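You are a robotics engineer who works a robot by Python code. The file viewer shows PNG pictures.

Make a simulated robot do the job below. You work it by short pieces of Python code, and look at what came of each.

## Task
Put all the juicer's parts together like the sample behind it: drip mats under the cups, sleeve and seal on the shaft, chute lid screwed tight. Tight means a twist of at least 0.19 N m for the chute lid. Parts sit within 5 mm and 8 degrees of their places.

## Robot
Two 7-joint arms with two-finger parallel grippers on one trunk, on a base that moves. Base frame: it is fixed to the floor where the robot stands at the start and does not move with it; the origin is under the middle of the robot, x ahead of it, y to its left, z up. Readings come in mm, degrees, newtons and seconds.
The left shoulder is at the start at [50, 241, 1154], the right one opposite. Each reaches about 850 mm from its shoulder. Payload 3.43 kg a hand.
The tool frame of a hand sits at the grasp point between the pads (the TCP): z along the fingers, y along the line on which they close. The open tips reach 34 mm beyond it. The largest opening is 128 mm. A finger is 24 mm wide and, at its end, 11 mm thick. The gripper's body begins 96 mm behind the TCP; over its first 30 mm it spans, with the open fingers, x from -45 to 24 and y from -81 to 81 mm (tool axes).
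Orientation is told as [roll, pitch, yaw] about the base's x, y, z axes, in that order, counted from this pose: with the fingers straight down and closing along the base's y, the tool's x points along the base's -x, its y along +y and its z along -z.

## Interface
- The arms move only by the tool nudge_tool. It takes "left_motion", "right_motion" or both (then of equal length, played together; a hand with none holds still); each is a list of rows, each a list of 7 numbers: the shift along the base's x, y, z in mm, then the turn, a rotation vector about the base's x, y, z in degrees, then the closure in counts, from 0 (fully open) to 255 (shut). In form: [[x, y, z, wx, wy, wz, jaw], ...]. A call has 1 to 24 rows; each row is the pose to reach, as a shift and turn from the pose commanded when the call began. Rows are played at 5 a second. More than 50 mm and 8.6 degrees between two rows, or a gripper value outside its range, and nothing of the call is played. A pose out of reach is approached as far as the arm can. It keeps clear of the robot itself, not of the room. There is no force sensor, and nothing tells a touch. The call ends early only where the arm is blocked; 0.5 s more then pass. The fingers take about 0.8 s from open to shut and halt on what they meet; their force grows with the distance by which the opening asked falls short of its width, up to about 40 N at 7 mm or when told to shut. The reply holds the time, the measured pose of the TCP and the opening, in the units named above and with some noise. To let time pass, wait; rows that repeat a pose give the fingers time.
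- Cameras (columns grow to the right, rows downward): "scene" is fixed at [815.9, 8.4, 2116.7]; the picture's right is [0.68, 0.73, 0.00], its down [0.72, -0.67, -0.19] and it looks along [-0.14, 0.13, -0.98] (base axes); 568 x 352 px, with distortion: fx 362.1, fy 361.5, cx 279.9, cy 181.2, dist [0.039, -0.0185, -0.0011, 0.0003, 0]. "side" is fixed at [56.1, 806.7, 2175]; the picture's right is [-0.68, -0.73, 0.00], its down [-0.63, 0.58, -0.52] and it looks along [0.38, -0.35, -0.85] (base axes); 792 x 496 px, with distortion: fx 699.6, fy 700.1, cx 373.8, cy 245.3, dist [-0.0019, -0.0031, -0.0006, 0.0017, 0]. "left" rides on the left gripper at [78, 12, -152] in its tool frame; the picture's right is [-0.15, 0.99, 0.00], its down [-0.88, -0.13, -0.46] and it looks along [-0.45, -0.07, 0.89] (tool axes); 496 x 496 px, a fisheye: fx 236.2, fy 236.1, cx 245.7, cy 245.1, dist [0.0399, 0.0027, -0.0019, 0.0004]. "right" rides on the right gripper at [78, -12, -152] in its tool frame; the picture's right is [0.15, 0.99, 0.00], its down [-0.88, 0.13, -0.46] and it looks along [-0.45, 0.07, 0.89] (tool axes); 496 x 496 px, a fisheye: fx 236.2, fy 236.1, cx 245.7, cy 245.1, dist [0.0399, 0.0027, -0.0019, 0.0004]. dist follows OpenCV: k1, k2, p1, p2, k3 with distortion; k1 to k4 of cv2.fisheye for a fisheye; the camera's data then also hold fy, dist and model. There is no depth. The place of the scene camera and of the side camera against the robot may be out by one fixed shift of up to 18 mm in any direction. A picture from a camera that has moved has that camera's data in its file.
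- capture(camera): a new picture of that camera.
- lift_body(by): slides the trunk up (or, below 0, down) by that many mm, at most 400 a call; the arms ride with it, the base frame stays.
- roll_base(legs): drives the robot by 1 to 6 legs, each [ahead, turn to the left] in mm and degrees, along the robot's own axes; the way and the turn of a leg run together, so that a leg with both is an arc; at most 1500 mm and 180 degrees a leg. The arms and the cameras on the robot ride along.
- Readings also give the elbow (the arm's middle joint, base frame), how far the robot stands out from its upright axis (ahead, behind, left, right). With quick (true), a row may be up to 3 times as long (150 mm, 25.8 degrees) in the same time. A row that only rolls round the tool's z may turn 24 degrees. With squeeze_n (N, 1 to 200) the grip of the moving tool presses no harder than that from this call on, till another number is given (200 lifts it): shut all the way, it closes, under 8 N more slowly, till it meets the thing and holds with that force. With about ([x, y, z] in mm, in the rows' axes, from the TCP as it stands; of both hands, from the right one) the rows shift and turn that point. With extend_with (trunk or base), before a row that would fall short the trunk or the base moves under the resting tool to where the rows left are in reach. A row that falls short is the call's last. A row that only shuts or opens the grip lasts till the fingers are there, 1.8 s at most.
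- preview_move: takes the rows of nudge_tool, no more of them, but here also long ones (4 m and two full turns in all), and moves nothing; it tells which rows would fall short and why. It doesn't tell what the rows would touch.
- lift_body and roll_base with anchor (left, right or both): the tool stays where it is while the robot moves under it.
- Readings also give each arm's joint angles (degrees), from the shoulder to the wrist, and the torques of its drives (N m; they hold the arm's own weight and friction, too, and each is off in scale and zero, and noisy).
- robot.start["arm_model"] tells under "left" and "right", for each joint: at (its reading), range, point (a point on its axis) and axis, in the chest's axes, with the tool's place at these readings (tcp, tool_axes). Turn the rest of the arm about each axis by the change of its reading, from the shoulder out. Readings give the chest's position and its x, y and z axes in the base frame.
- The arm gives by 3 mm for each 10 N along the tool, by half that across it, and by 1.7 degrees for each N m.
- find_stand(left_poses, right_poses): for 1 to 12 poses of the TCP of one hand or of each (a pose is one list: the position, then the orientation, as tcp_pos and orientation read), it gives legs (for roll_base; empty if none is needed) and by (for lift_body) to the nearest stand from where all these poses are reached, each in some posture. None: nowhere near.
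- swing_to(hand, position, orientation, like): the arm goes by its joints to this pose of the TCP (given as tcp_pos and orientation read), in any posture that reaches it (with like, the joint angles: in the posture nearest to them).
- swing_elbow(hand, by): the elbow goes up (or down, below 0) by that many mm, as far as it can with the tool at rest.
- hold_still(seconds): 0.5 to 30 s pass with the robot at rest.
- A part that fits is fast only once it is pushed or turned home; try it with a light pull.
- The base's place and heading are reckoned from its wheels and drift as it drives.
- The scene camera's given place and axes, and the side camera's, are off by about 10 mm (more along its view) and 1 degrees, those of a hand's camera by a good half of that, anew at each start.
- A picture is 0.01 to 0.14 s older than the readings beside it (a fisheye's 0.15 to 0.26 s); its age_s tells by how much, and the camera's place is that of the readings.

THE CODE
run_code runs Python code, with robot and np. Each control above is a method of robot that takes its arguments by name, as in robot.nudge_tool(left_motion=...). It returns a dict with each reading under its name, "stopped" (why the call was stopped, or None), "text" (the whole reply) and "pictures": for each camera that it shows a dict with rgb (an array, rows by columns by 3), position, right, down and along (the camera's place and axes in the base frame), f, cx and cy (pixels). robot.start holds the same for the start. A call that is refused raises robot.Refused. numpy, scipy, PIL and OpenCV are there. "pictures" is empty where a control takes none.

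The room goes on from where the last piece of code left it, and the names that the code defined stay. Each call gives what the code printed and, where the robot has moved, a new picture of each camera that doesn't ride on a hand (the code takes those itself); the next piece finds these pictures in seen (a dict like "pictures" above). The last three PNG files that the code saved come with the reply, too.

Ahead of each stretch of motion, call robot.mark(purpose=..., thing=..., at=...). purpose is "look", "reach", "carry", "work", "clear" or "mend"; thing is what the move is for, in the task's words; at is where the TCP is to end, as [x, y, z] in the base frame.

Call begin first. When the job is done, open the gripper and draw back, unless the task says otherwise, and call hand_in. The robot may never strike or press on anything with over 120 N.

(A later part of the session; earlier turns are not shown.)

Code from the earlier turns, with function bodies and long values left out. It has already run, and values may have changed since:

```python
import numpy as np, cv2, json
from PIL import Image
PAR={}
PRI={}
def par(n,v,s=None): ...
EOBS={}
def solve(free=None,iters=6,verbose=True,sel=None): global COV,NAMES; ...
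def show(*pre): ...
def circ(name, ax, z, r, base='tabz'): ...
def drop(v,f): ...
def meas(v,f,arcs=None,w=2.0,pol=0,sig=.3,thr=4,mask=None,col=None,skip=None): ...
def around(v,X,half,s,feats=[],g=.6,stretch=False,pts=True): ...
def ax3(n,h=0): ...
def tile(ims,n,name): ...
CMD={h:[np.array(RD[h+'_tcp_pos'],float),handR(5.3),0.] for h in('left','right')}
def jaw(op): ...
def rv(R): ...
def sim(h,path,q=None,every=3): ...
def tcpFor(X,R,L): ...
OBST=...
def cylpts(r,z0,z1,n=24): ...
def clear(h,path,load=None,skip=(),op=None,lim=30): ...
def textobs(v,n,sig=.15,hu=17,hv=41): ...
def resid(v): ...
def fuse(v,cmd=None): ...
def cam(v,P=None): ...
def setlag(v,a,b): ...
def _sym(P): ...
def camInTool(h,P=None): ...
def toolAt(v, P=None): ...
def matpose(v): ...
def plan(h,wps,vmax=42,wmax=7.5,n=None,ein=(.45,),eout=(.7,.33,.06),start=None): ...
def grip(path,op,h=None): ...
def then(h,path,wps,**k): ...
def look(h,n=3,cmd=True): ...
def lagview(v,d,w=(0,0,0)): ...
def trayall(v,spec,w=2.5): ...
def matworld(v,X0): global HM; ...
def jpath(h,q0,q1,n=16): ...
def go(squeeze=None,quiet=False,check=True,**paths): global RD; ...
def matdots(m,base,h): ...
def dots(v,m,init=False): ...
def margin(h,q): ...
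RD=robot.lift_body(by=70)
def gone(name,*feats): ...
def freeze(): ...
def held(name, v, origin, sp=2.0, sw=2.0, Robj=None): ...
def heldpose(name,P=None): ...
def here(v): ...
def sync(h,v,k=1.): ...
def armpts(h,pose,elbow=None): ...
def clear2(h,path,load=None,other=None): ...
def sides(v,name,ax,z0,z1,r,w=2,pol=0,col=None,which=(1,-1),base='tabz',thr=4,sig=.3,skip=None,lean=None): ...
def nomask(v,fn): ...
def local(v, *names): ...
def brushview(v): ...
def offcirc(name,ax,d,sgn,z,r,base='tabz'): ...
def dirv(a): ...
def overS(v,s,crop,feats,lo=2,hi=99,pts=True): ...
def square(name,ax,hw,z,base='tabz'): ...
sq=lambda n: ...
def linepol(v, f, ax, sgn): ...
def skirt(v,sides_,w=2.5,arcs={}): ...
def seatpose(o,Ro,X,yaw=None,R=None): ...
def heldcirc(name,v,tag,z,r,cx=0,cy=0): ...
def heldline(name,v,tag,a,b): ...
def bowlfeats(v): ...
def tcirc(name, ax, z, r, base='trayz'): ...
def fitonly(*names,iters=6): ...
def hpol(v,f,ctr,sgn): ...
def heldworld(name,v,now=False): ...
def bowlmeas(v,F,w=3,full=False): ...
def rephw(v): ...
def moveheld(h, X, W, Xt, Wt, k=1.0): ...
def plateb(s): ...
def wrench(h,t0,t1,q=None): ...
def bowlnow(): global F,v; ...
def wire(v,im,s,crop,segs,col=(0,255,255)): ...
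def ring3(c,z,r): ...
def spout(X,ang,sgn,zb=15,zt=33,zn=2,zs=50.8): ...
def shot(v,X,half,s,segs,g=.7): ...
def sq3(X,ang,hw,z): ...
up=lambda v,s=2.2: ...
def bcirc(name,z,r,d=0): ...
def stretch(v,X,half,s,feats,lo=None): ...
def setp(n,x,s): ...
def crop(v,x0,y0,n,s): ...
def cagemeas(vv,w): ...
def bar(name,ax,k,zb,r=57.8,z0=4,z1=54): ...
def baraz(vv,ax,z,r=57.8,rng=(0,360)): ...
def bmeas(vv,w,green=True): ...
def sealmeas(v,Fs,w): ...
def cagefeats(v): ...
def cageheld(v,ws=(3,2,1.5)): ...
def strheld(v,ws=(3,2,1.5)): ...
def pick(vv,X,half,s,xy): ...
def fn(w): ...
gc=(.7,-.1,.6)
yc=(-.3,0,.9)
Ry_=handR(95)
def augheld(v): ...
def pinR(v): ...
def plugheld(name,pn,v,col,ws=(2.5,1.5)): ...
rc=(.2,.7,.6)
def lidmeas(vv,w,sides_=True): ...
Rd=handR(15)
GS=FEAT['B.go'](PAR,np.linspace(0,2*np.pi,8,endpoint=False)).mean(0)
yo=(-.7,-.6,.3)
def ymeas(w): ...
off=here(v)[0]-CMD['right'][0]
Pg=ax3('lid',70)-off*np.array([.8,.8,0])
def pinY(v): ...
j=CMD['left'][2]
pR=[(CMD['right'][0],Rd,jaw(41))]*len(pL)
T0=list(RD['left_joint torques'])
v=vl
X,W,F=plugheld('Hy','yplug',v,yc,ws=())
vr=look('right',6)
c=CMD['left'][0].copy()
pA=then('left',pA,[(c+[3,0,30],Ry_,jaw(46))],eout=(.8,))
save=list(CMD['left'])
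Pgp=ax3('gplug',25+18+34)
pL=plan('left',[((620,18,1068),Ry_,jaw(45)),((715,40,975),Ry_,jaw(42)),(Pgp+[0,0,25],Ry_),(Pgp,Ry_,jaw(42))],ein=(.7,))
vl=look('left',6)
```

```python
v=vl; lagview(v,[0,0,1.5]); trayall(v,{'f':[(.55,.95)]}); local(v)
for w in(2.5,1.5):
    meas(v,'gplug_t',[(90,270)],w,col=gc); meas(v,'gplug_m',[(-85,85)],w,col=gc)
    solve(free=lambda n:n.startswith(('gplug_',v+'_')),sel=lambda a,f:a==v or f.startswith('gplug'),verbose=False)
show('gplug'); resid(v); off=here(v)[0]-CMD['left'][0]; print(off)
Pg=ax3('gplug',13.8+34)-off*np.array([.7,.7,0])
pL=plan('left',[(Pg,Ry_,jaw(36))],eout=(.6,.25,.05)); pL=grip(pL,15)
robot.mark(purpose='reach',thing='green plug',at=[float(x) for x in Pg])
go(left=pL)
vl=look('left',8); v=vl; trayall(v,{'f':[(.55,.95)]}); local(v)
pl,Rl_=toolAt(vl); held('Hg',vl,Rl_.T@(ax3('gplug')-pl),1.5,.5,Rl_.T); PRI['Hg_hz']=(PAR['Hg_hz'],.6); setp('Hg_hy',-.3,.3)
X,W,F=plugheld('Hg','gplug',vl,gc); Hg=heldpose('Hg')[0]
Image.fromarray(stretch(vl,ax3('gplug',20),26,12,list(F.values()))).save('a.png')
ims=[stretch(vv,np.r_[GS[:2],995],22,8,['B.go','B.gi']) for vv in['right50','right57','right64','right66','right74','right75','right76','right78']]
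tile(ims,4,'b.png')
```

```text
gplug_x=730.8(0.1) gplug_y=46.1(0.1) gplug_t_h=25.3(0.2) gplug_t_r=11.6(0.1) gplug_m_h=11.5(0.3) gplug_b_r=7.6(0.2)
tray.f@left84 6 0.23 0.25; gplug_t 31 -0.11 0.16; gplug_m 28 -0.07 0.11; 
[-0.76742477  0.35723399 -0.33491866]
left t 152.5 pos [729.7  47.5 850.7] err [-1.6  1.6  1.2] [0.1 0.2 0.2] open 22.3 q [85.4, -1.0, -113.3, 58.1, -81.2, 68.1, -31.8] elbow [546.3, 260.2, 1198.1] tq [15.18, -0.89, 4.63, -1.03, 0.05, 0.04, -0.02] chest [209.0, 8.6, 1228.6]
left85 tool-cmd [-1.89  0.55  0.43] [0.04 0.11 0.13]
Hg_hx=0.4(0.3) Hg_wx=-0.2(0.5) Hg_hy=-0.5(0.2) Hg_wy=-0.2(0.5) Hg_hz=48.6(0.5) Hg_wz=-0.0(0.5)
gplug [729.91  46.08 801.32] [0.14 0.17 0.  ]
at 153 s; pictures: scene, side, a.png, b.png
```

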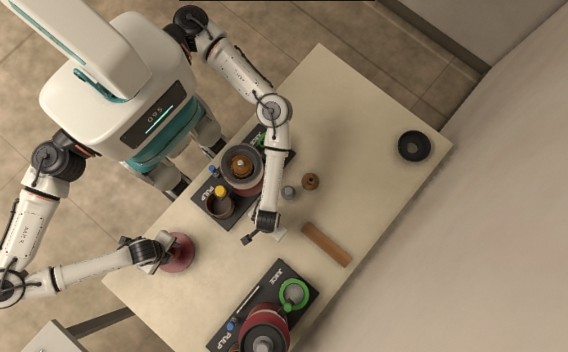

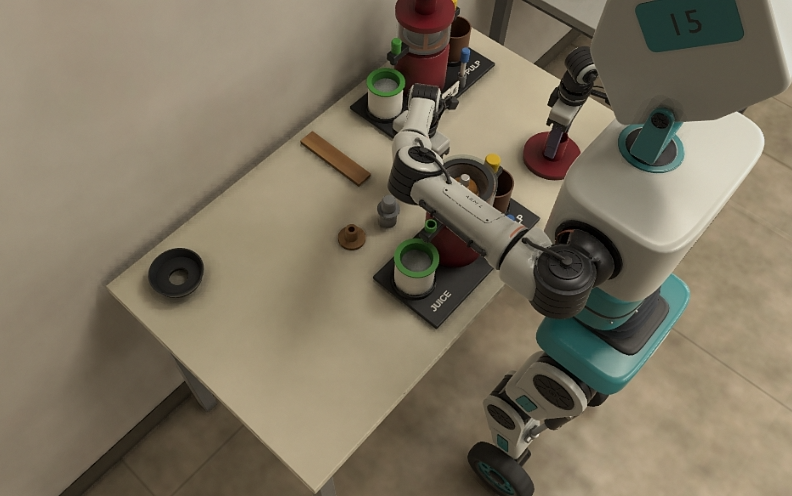

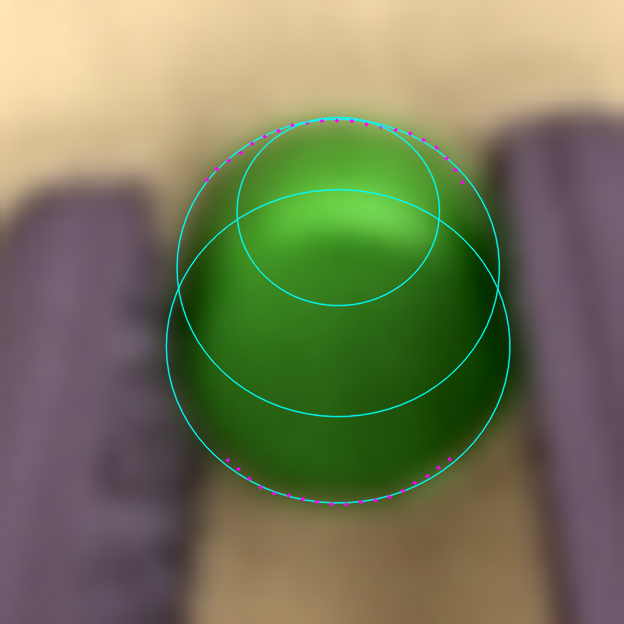

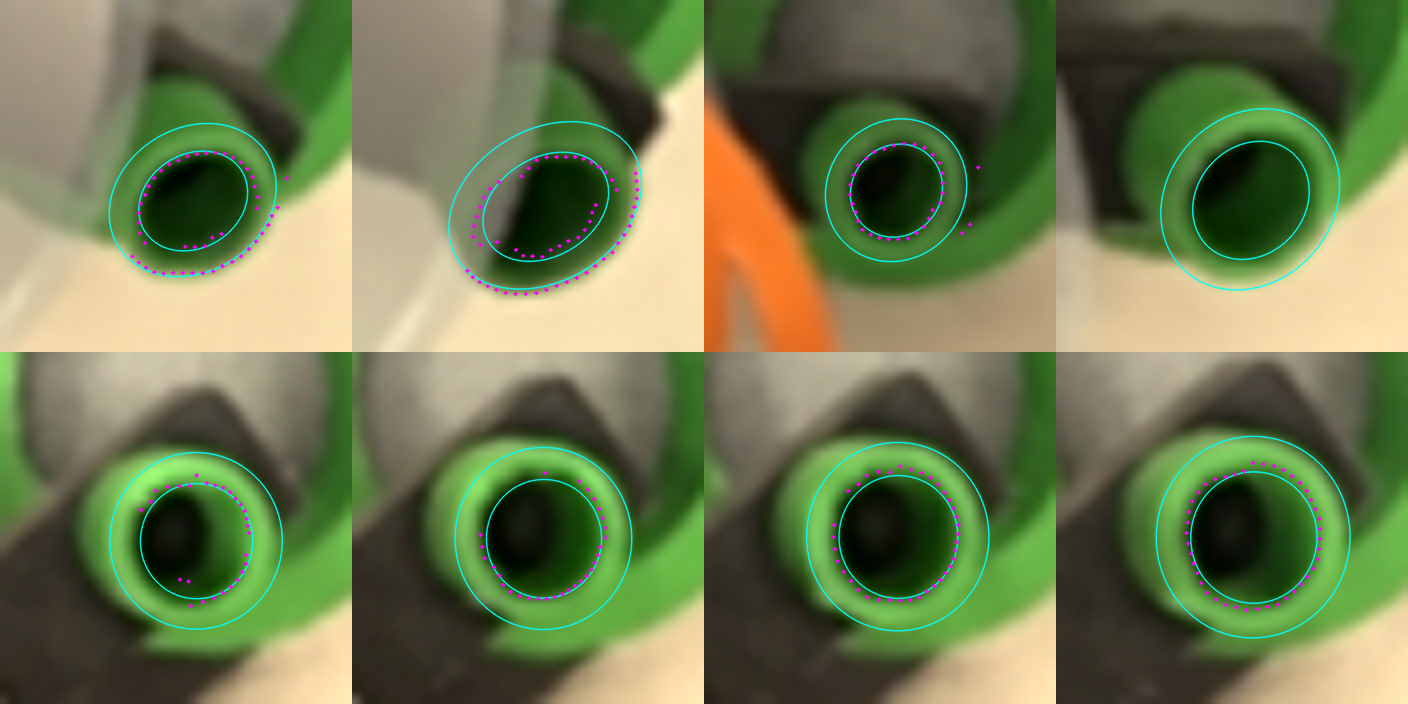

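```python
par('G_x',GS[0],2); par('G_y',GS[1],2); par('G_t_h',PAR['Y_t_h'],.7); par('G_b_h',PAR['Y_b_h'],.7); par('G_o_r',12,1); par('G_i_r',8.2,1)
circ('G_o','G','G_t_h','G_o_r'); circ('G_i','G','G_t_h','G_i_r'); circ('G_b','G','G_b_h','G_o_r')
for k in list(EOBS):
    if k[1] in('B.go','B.gi'): drop(*k)
go_=(-.1,-.9,-.1); gi=(.3,.9,.2)
for w in(2,1.2):
    for vv in['right50','right64','right66','right75','right76','right78']:
        meas(vv,'G_i',[(-80,80)] if vv in('right50','right64','right66') else None,w,col=gi); meas(vv,'G_b',[(-50,50)] if vv!='right50' else [(20,80)],w,col=go_)
    fitonly('G')
show('G_'); gone('gplug'); OBST['gsock']=('G',165,200,14)
c=CMD['left'][0]; Pgs=tcpFor(ax3('G',PAR['G_t_h']+11),Ry_,Hg)
pL=plan('left',[(c+[-3,3,60],Ry_),((690,125,1030),Ry_),((600,208,1078),Ry_),(Pgs+[3,1,18],Ry_),(Pgs,Ry_)],eout=(.7,.4,.15,.03))
ldg=cylpts(12,24,48.6); clear('left',pL,ldg,op=22); sim('left',pL,every=4)
```

```text
G_x=538.1(0.1) G_y=209.9(0.1) G_t_h=199.8(0.3) G_b_h=182.9(0.4) G_o_r=11.6(0.2) G_i_r=8.3(0.1)
clear 14 rows {'load/table': (5.1, 0.0), 'load/gsock': (10.8, 13.7), 'finger/table': (19.7, 0.0), 'finger/bowl': (19.9, 9.3), 'body/bowl': (21.2, 3.0), 'load/bowl': (22.7, 13.7), 'finger/gsock': (25.4, 13.7)}
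0 [731.  46. 867.] [  85    0 -109   59  -84   71  -32] 0.0 elbow [ 546.  263. 1197.]
4 [ 703.  102. 1007.] [ 100   16 -102   81  -79   83  -27] 0.0 elbow [ 529.  345. 1277.]
8 [ 612.  205. 1077.] [ 114   40 -103  109  -72   86  -24] 0.0 elbow [ 450.  458. 1325.]
12 [ 538.  210. 1062.] [ 115   47 -103  126  -73   85  -14] 0.0 elbow [ 421.  487. 1320.]
13 [ 538.  210. 1061.] [ 115   48 -103  126  -73   85  -14] 0.0 elbow [ 421.  487. 1318.]
at 153 s; pictures: none, as the robot has not moved
```

```python
pL=plan('left',[(c+[4,3,60],Ry_),((700,125,1035),Ry_),((605,212,1082),Ry_),(Pgs+[3,1,18],Ry_),(Pgs,Ry_)],eout=(.7,.4,.15,.03))
clear('left',pL,ldg,op=22)
robot.mark(purpose='carry',thing='green plug',at=[float(x) for x in Pgs])
go(left=pL)
vl=look('left',8); v=vl; Image.fromarray(up(vl)).save('l.png')
X,W,F=plugheld('Hg','gplug',v,gc,ws=())
tile([stretch(v,ax3('G',205),28,11,ff) for ff in([],['G_o','G_i','G_b']+list(F.values()))],2,'b.png')
```

```text
clear 14 rows {'load/table': (5.3, 0.0), 'load/gsock': (10.8, 13.7), 'finger/table': (19.9, 0.0), 'finger/bowl': (21.8, 10.0), 'load/bowl': (22.7, 13.7), 'finger/gsock': (25.4, 13.7)}
left t 155.8 pos [ 537.   209.8 1062.8] err [-0.5 -0.5  1.7] [0.  0.  0.2] open 22.2 q [118.7, 47.0, -106.7, 126.5, -71.6, 82.7, -14.7] elbow [418.0, 483.9, 1328.1] tq [9.72, -1.51, 4.94, -2.18, -0.01, -0.06, -0.02] chest [210.2, 9.7, 1227.0]
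left86 tool-cmd [-1.38 -0.84  1.43] [ 0.01 -0.02  0.11]
Hg_hx=0.4 Hg_wx=-0.2 Hg_hy=-0.5 Hg_wy=-0.2 Hg_hz=48.6 Hg_wz=-0.0
gplug [ 536.74  209.05 1013.96] [ 0.1   0.04 -0.02]
at 156 s; pictures: scene, side, l.png, b.png
```

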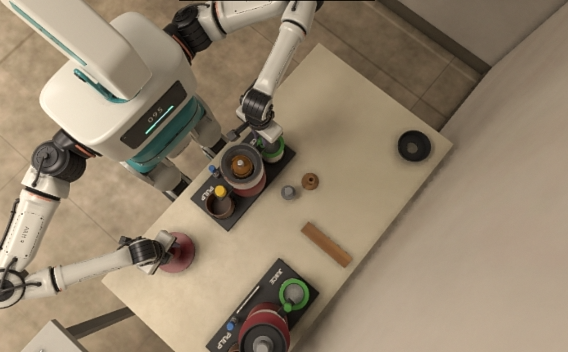

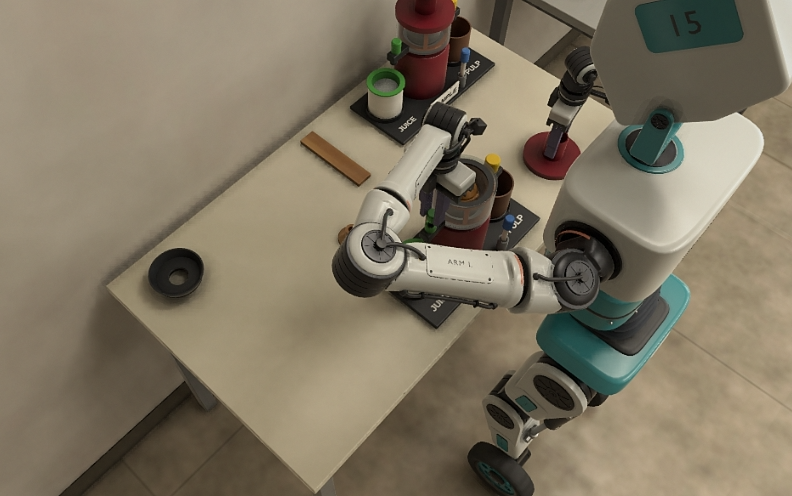

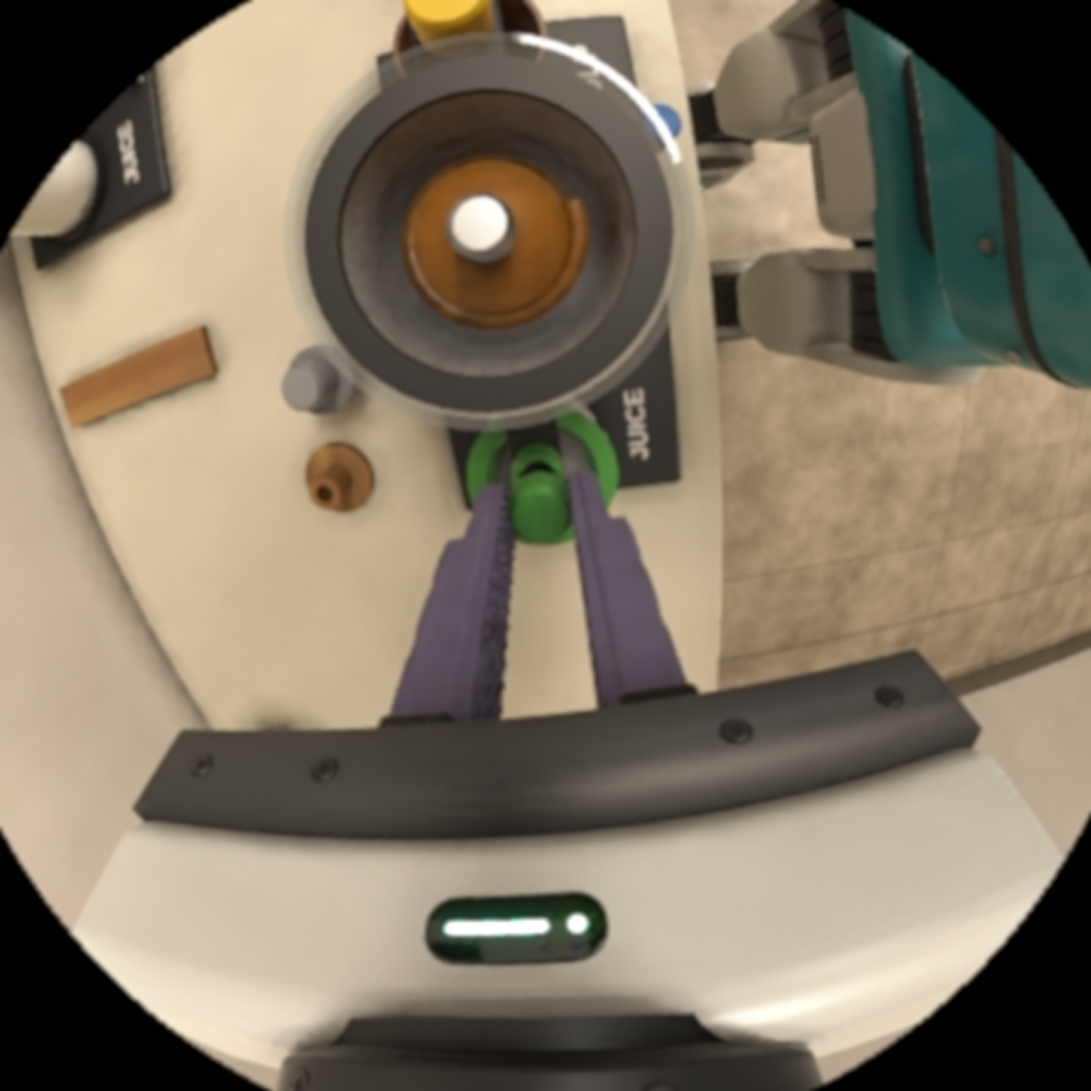

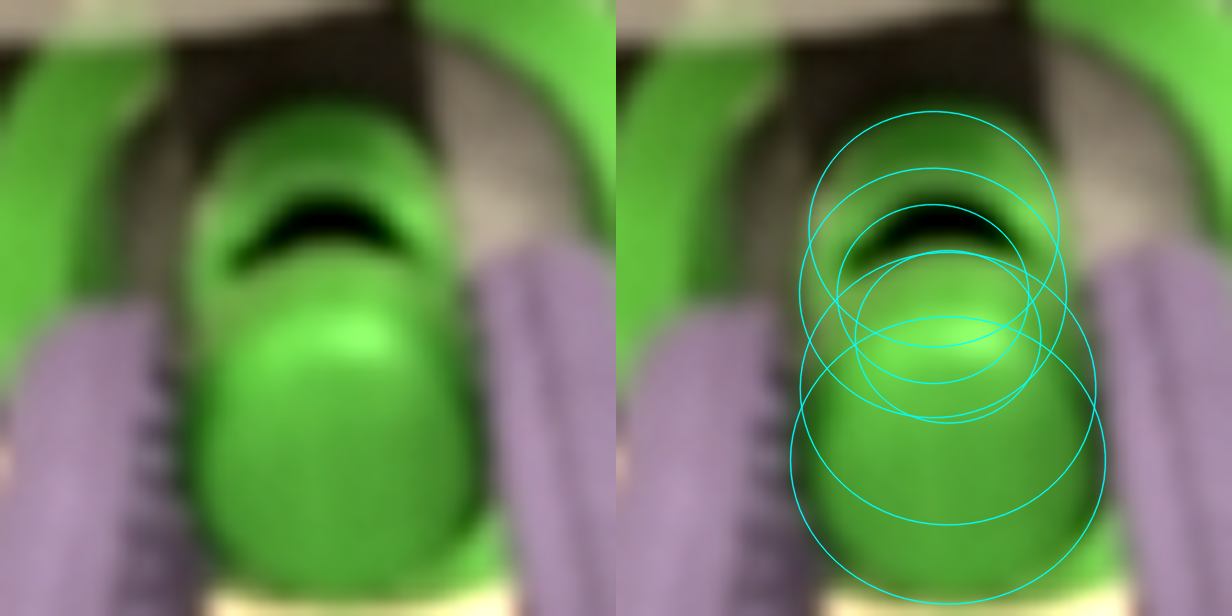

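```python
def pinG(v,inner=True):
    textobs(v,'tJ'); trayall(v,{'n':[(.72,.95)],'l':[(.03,.18)],'r':[(.85,.97)]}); local(v)
    for w in(2,1.2):
        def fn():
            meas(v,'G_b',[(-60,60)],w,col=go_,thr=2)
            if inner: meas(v,'G_i',[(-50,50)],w,col=gi)
        nomask(v,fn); solve(free=lambda n:n.startswith(('G_',v+'_')),sel=lambda a,f:a==v or f.startswith('G_'),verbose=False)
    resid(v); show('G_')
lagview(v,[0,0,.6]); pinG(v); X,W,F=plugheld('Hg','gplug',v,gc,ws=())
par('RM_x',548.6,2); par('RM_y',109.4,2); par('RM_t_h',241,3); par('RM_o_r',66.8,1); par('RM_i_r',63.6,1)
circ('RM_o','RM','RM_t_h','RM_o_r'); circ('RM_i','RM','RM_t_h','RM_i_r'); par('AU_x',548.6,2); par('AU_y',109,2); par('AU_k_h',250,3); circ('AU_k','AU','AU_k_h','auger_k_r')
tile([stretch(v,ax3('G',205),28,11,['G_o','G_i','G_b']+list(F.values()))],1,'b.png')
Image.fromarray(around(v,ax3('RM',240),104,5,['RM_o','RM_i','TS_o','TS_i','AU_k'],g=.9)).save('a.png')
```

```text
tJ [ 0.04 -0.53]; tray.n@left86 38 -0.25 0.09; tray.l@left86 11 0.15 0.06; G_b 19 -0.14 0.2; G_i 12 0.02 0.44; 
G_x=538.0(0.1) G_y=209.7(0.1) G_t_h=200.2(0.3) G_b_h=183.0(0.4) G_o_r=11.5(0.1) G_i_r=8.3(0.1)
Hg_hx=0.4 Hg_wx=-0.2 Hg_hy=-0.5 Hg_wy=-0.2 Hg_hz=48.6 Hg_wz=-0.0
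gplug [ 537.02  209.18 1014.34] [0.03 0.11 0.02]
at 156 s; pictures: b.png, a.png
```

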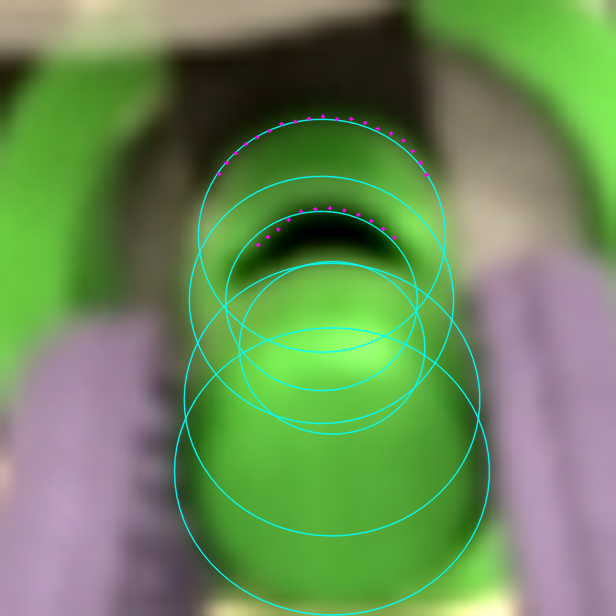

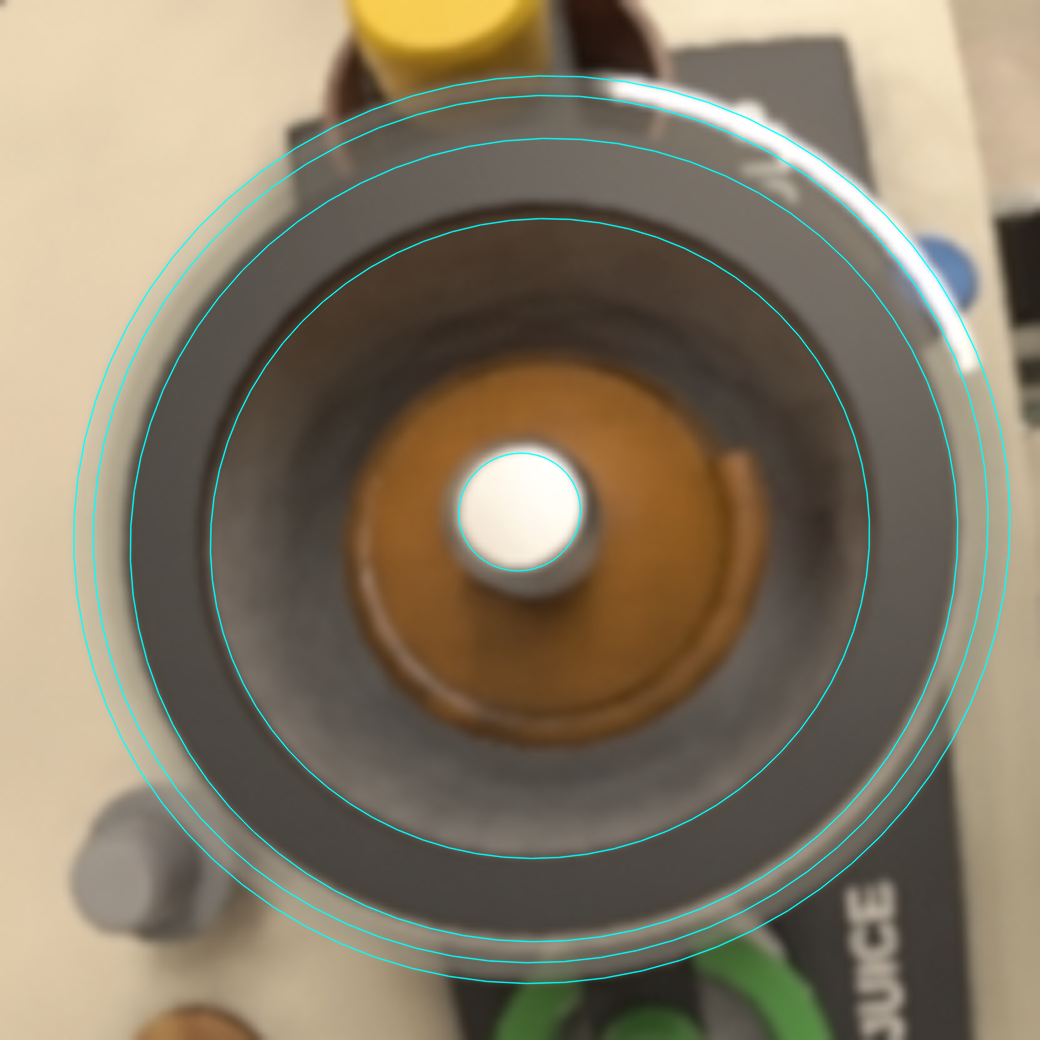

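```python
c=CMD['left'][0]+np.array([.8,.5,0]); j=CMD['left'][2]
pL=[(c+[0,0,z],Ry_,j) for z in(-4,-7,-8.5,-8.8)]
robot.mark(purpose='carry',thing='green plug',at=[float(x) for x in pL[-1][0]])
go(left=pL)
vl=look('left',8); v=vl; pinG(v,False); X,W,F=plugheld('Hg','gplug',v,gc,ws=())
tile([stretch(v,ax3('G',205),26,11,ff) for ff in([],['G_o','G_i','G_b']+list(F.values()))],2,'b.png')
```

```text
left t 156.7 pos [ 536.2  211.8 1053.5] err [-2.1  1.   1.2] [0. 0. 0.] open 22.2 q [117.7, 47.1, -107.3, 126.8, -73.0, 81.9, -14.5] elbow [418.5, 482.1, 1325.1] tq [9.57, -1.0, 5.01, -1.95, 0.0, 0.01, -0.05] chest [210.2, 9.7, 1227.0]
left87 tool-cmd [-2.01 -0.25  1.3 ] [-0.01 -0.    0.03]
tJ [-0.05 -0.43]; tray.n@left87 39 -0.13 0.08; tray.l@left87 11 0.09 0.06; G_b 20 -0.19 0.34; 
G_x=537.9(0.1) G_y=209.7(0.1) G_t_h=200.3(0.3) G_b_h=183.1(0.4) G_o_r=11.5(0.1) G_i_r=8.3(0.1)
Hg_hx=0.4 Hg_wx=-0.2 Hg_hy=-0.5 Hg_wy=-0.2 Hg_hz=48.6 Hg_wz=-0.0
gplug [ 537.23  210.23 1005.22] [ 0.03  0.06 -0.07]
at 157 s; pictures: scene, side, b.png
```

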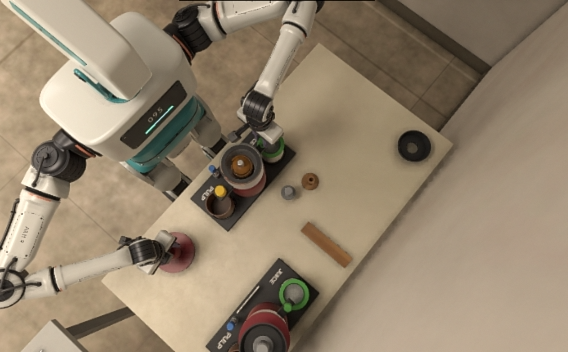

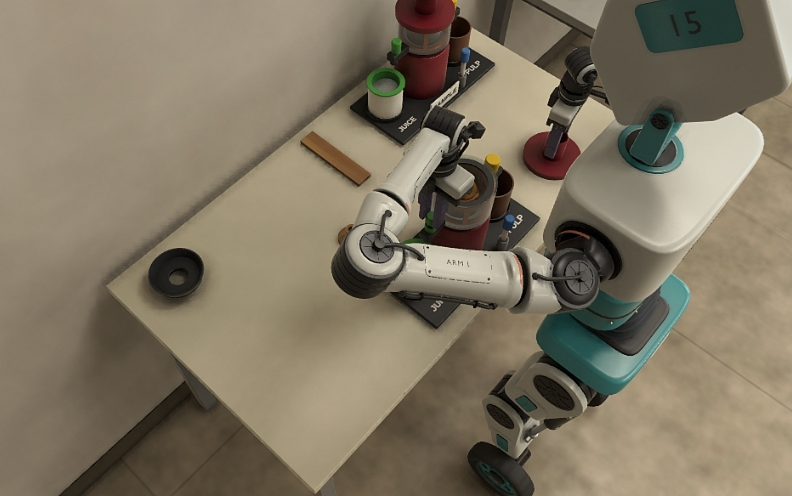

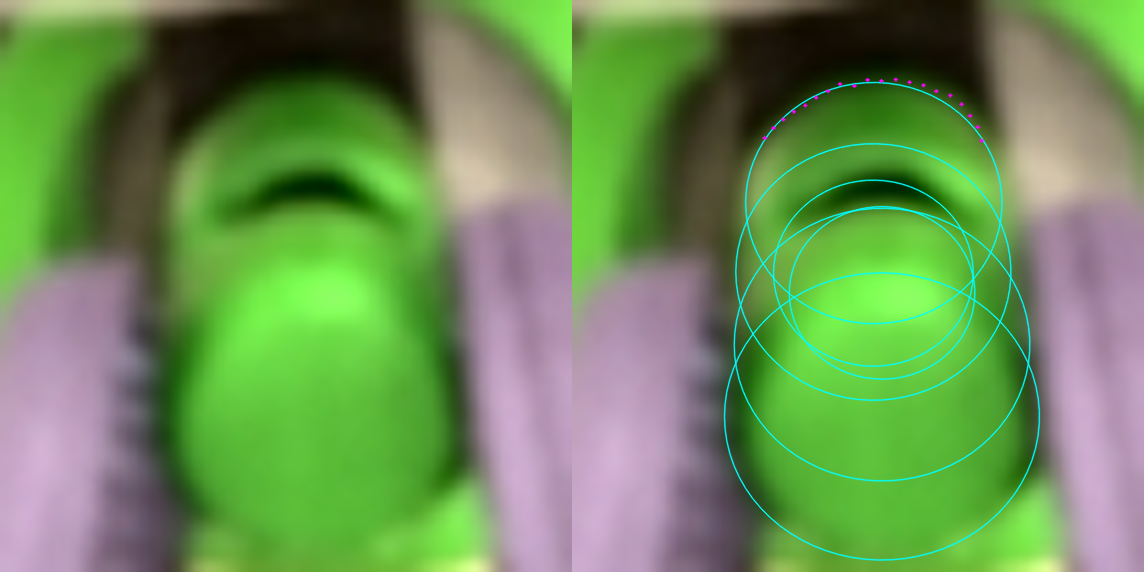

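```python
c=CMD['left'][0]+np.array([.5,-.55,0]); j=CMD['left'][2]
pL=[(c+[0,0,z],Ry_,j) for z in(-1.5,-5,-10,-14.5,-16.3)]
T0=list(RD['left_joint torques'])
robot.mark(purpose='work',thing='green plug',at=[float(x) for x in pL[-1][0]])
go(left=pL)
print(wrench('left',T0,RD['left_joint torques']))
vl=look('left',8,cmd=False); v=vl; textobs(v,'tJ'); trayall(v,{'n':[(.72,.95)],'l':[(.03,.18)]}); local(v); X,W,F=plugheld('Hg','gplug',v,gc,ws=())
tile([stretch(v,ax3('G',205),26,11,ff) for ff in([],['G_o','G_b']+list(F.values()))],2,'b.png')
Image.fromarray(around(v,ax3('RM',240),116,4.5,['RM_o','RM_i','AU_k'],g=.9)).save('a.png')
```

```text
left t 158.0 pos [ 540.4  211.  1038.3] err [1.6 0.8 2.3] [0. 0. 0.] open 22.2 q [115.7, 46.7, -108.4, 126.8, -75.5, 80.4, -14.0] elbow [426.1, 485.3, 1318.8] tq [8.95, -1.82, 4.6, -2.28, -0.01, -0.04, -0.11] chest [210.1, 9.7, 1227.0]
[-1.66  1.19  1.85 -0.21 -0.35  0.06]
left88 tool-cmd [ 1.41 -0.06  2.35] [-0.03 -0.01  0.07]
Hg_hx=0.4 Hg_wx=-0.2 Hg_hy=-0.5 Hg_wy=-0.2 Hg_hz=48.6 Hg_wz=-0.0
gplug [540.14 209.09 989.6 ] [-0.01  0.12 -0.03]
at 158 s; pictures: scene, side, b.png, a.png
```

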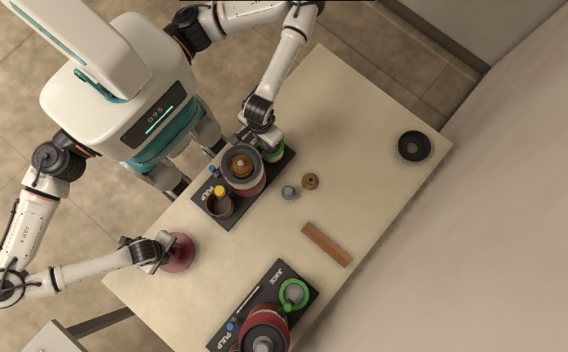

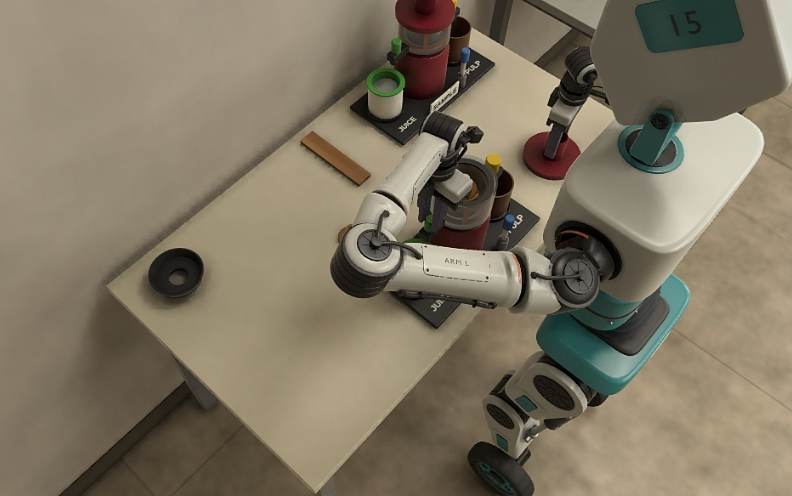

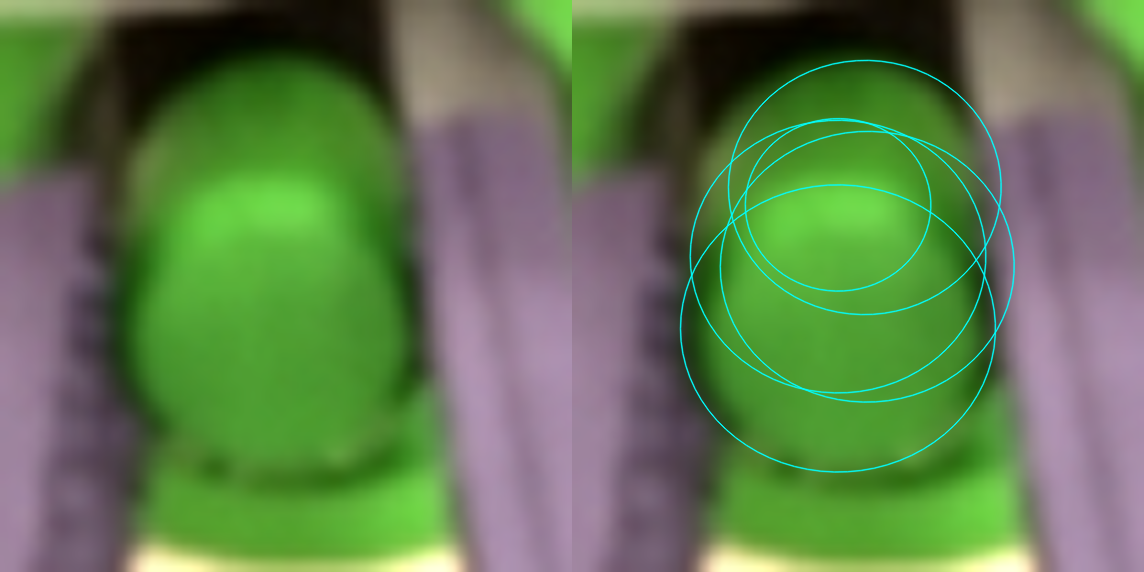

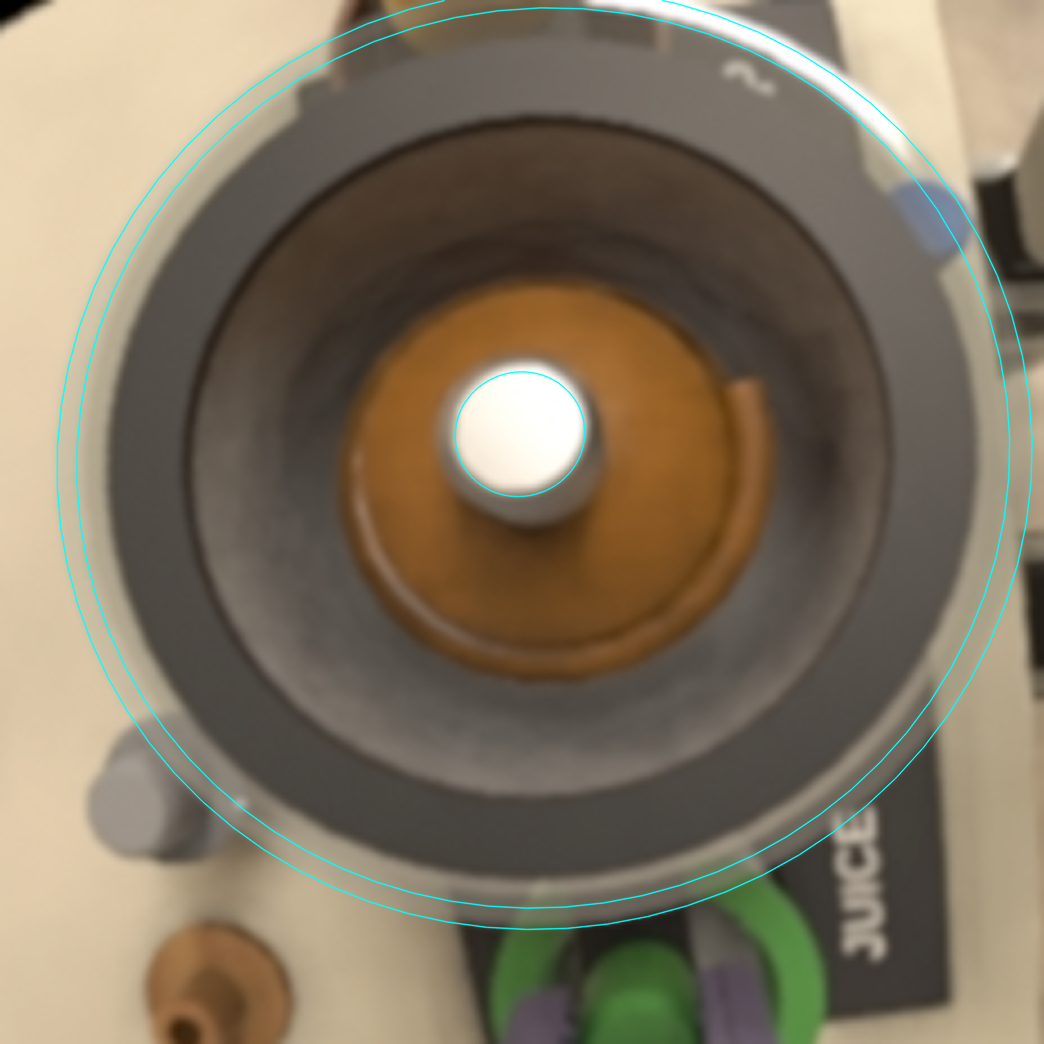

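```python
show('hop'); print([k for k in EOBS if k[1].startswith('hop')])
ims=[around(vv,ax3('hopper',20),48,5,[],g=.5) for vv in['left24','left49','left73','left51','left63','side67']]
tile(ims,3,'b.png')
ims=[around(vv,np.array([957,-184,1130.]),48,5,[],g=.6) for vv in['left9','scene68','side67','right50','left69','left0']]
tile(ims,3,'a.png')
```

```text
hopper_x=887.4 hopper_y=622.3 hop_t_h=40.3 hop_t_r=59.4
[('scene0', 'hop_t'), ('side0', 'hop_t'), ('left1', 'hop_t'), ('right1', 'hop_t'), ('left9', 'hop_t'), ('left24', 'hop_t')]
at 158 s; pictures: b.png, a.png
```

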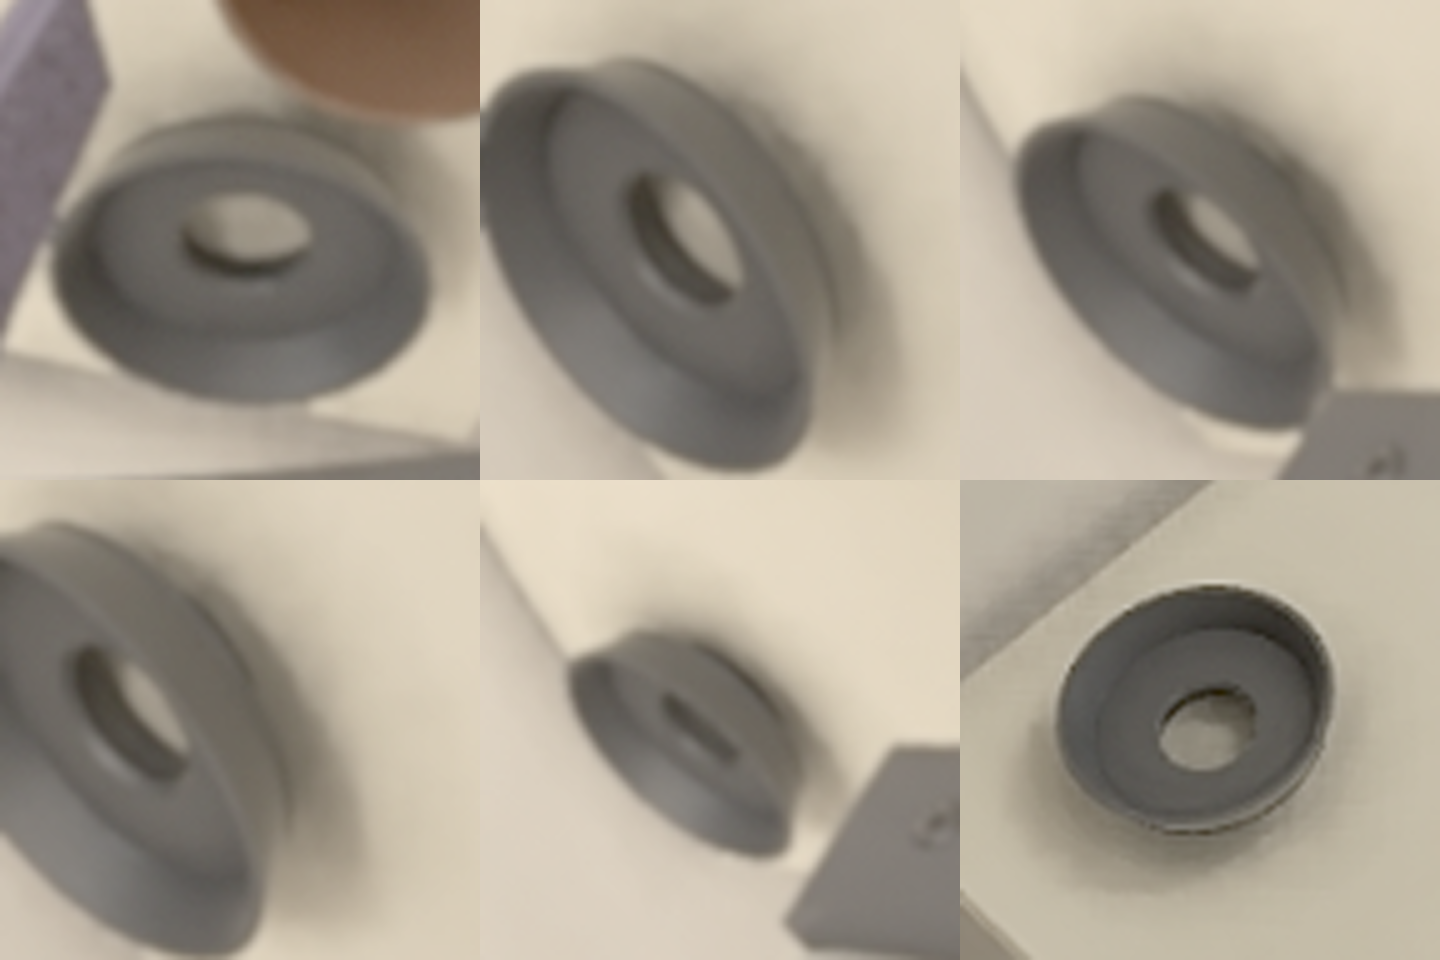

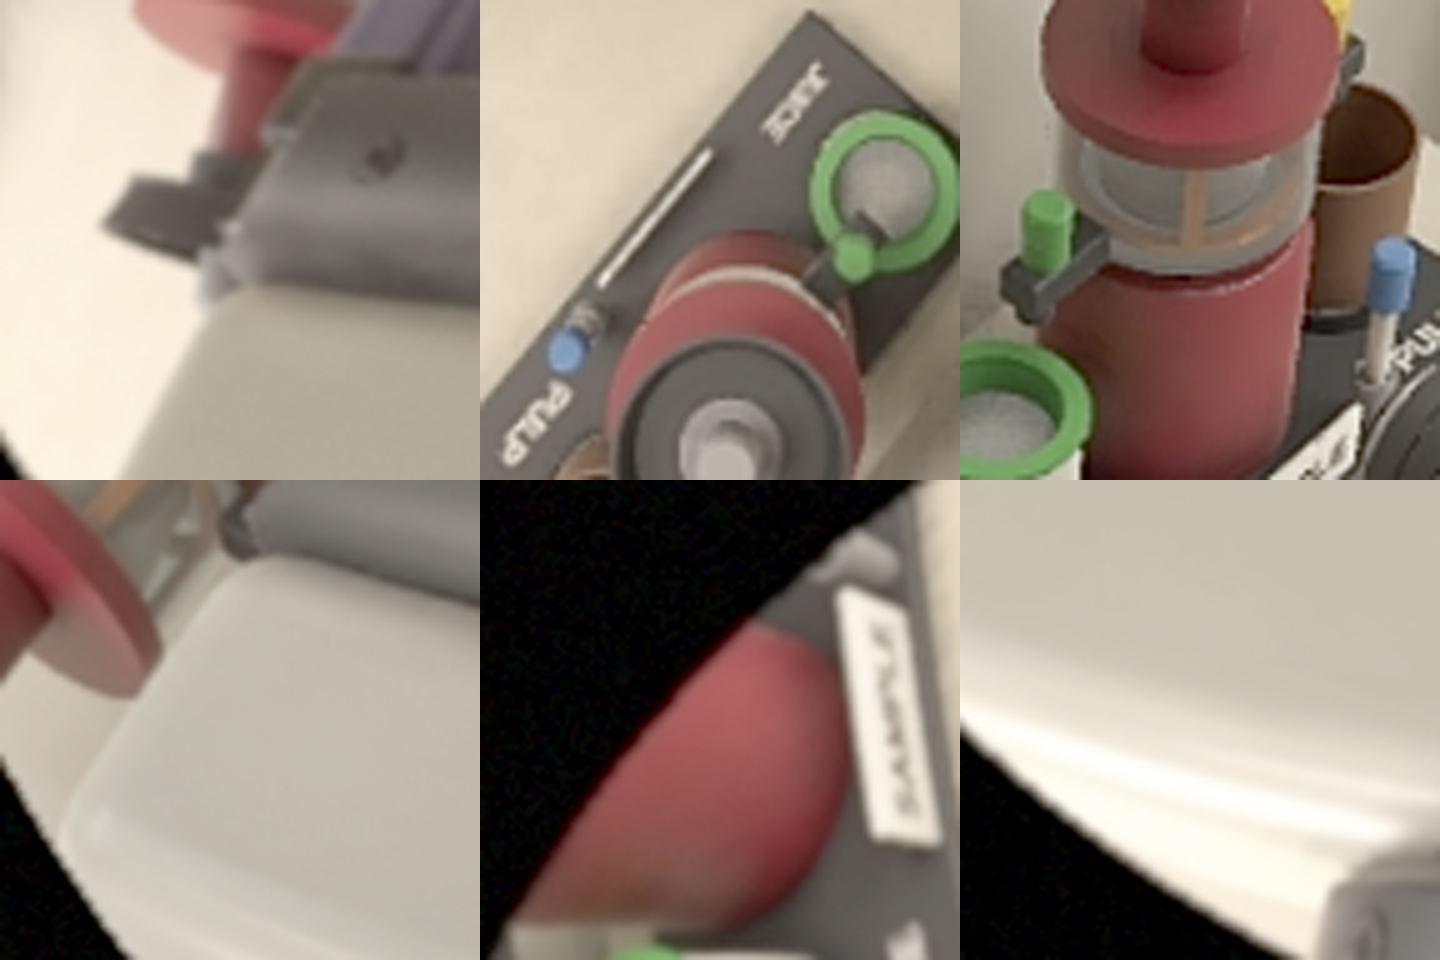

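```python
for k in list(EOBS):
    if k[1].startswith('hop'): drop(*k)
setp('hop_t_h',40,4); setp('hop_t_r',59.4,2); par('hop_ob_h',15,4); par('hop_ob_r',53,3); par('hop_f_h',19,4); par('hop_fi_r',50,3); par('hop_h_r',22,2)
circ('hop_t','hopper','hop_t_h','hop_t_r'); circ('hop_ob','hopper','hop_ob_h','hop_ob_r'); circ('hop_fi','hopper','hop_f_h','hop_fi_r'); circ('hop_ht','hopper','hop_f_h','hop_h_r')
HF=['hop_t','hop_ob','hop_fi','hop_ht']; VH=['left24','left49','left73','left51','left63','side67']
for w in(3,2,1.5):
    for vv in VH:
        meas(vv,'hop_t',[(90,270)],w,pol=1); 
        if vv!='side67': meas(vv,'hop_ob',[(-70,70)],w,pol=1,thr=2)
        if vv!='left63': meas(vv,'hop_ht',[(-70,70)] if vv in('left24','side67') else [(110,250)],w,pol=-1 if vv in('left24','side67') else 1,thr=1.5)
        if vv in('left49','left51','left73','side67'): meas(vv,'hop_fi',[(110,250)],w,pol=0,thr=.7,sig=.6)
    fitonly('hop','hopper')
show('hop'); tile([around(vv,ax3('hopper',20),48,5,HF,g=.5) for vv in VH],3,'b.png')
v=vr; textobs(v,'tP'); trayall(v,{'r':[(.1,.95)],'n':[(.05,.2)]}); local(v)
pr,Rr=toolAt(v); held('Hd',v,Rr.T@(ax3('lid')-pr),1.5,.4,Rr.T); PRI['Hd_hz']=(PAR['Hd_hz'],.6)
def lidheld(v,ws=(2.5,1.5),outer=True):
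    F={k:heldcirc('Hd',v,k,*a) for k,a in dict(t=('lid_t_h','lid_t_r'),b=(0,'lid_t_r'),ci=('lid_c_h','lid_ci_r'),cb=('lid_t_h','lid_c_r')).items()}
    for k in list(EOBS):
        if k[1].startswith('Hd.'): drop(*k)
    for w in ws:
        meas(v,F['t'],[(30,110),(250,330),(165,195)],w,col=(-.3,.8,.6),thr=2); meas(v,F['ci'],[(-80,80)],w,col=(1,.3,.3),thr=3); meas(v,F['cb'],[(-70,70)],w,col=(-.3,.9,.8),thr=1); fitonly('Hd')
    show('Hd'); X,W=heldworld('Hd',v,True); print('lid',X.round(2),rv(W).round(2)); return X,W,F
X,W,F=lidheld(v); Hd=heldpose('Hd')[0]
Image.fromarray(around(v,X+[0,0,20],85,5,list(F.values()),g=.6)).save('a.png')
```

```text
hopper_x=888.4(0.3) hopper_y=622.6(0.1) hop_t_h=39.9(0.2) hop_t_r=59.1(0.2) hop_ob_h=12.4(0.3) hop_ob_r=50.3(0.3) hop_f_h=17.4(0.2) hop_fi_r=50.4(0.3) hop_h_r=21.2(0.1)
Hd_hx=-0.3(0.1) Hd_wx=0.1(0.1) Hd_hy=-0.3(0.1) Hd_wy=-0.4(0.1) Hd_hz=71.3(0.3) Hd_wz=0.0(0.4)
lid [ 561.84 -254.18  801.53] [ 0.04 -0.4   0.  ]
at 158 s; pictures: b.png, a.png
```

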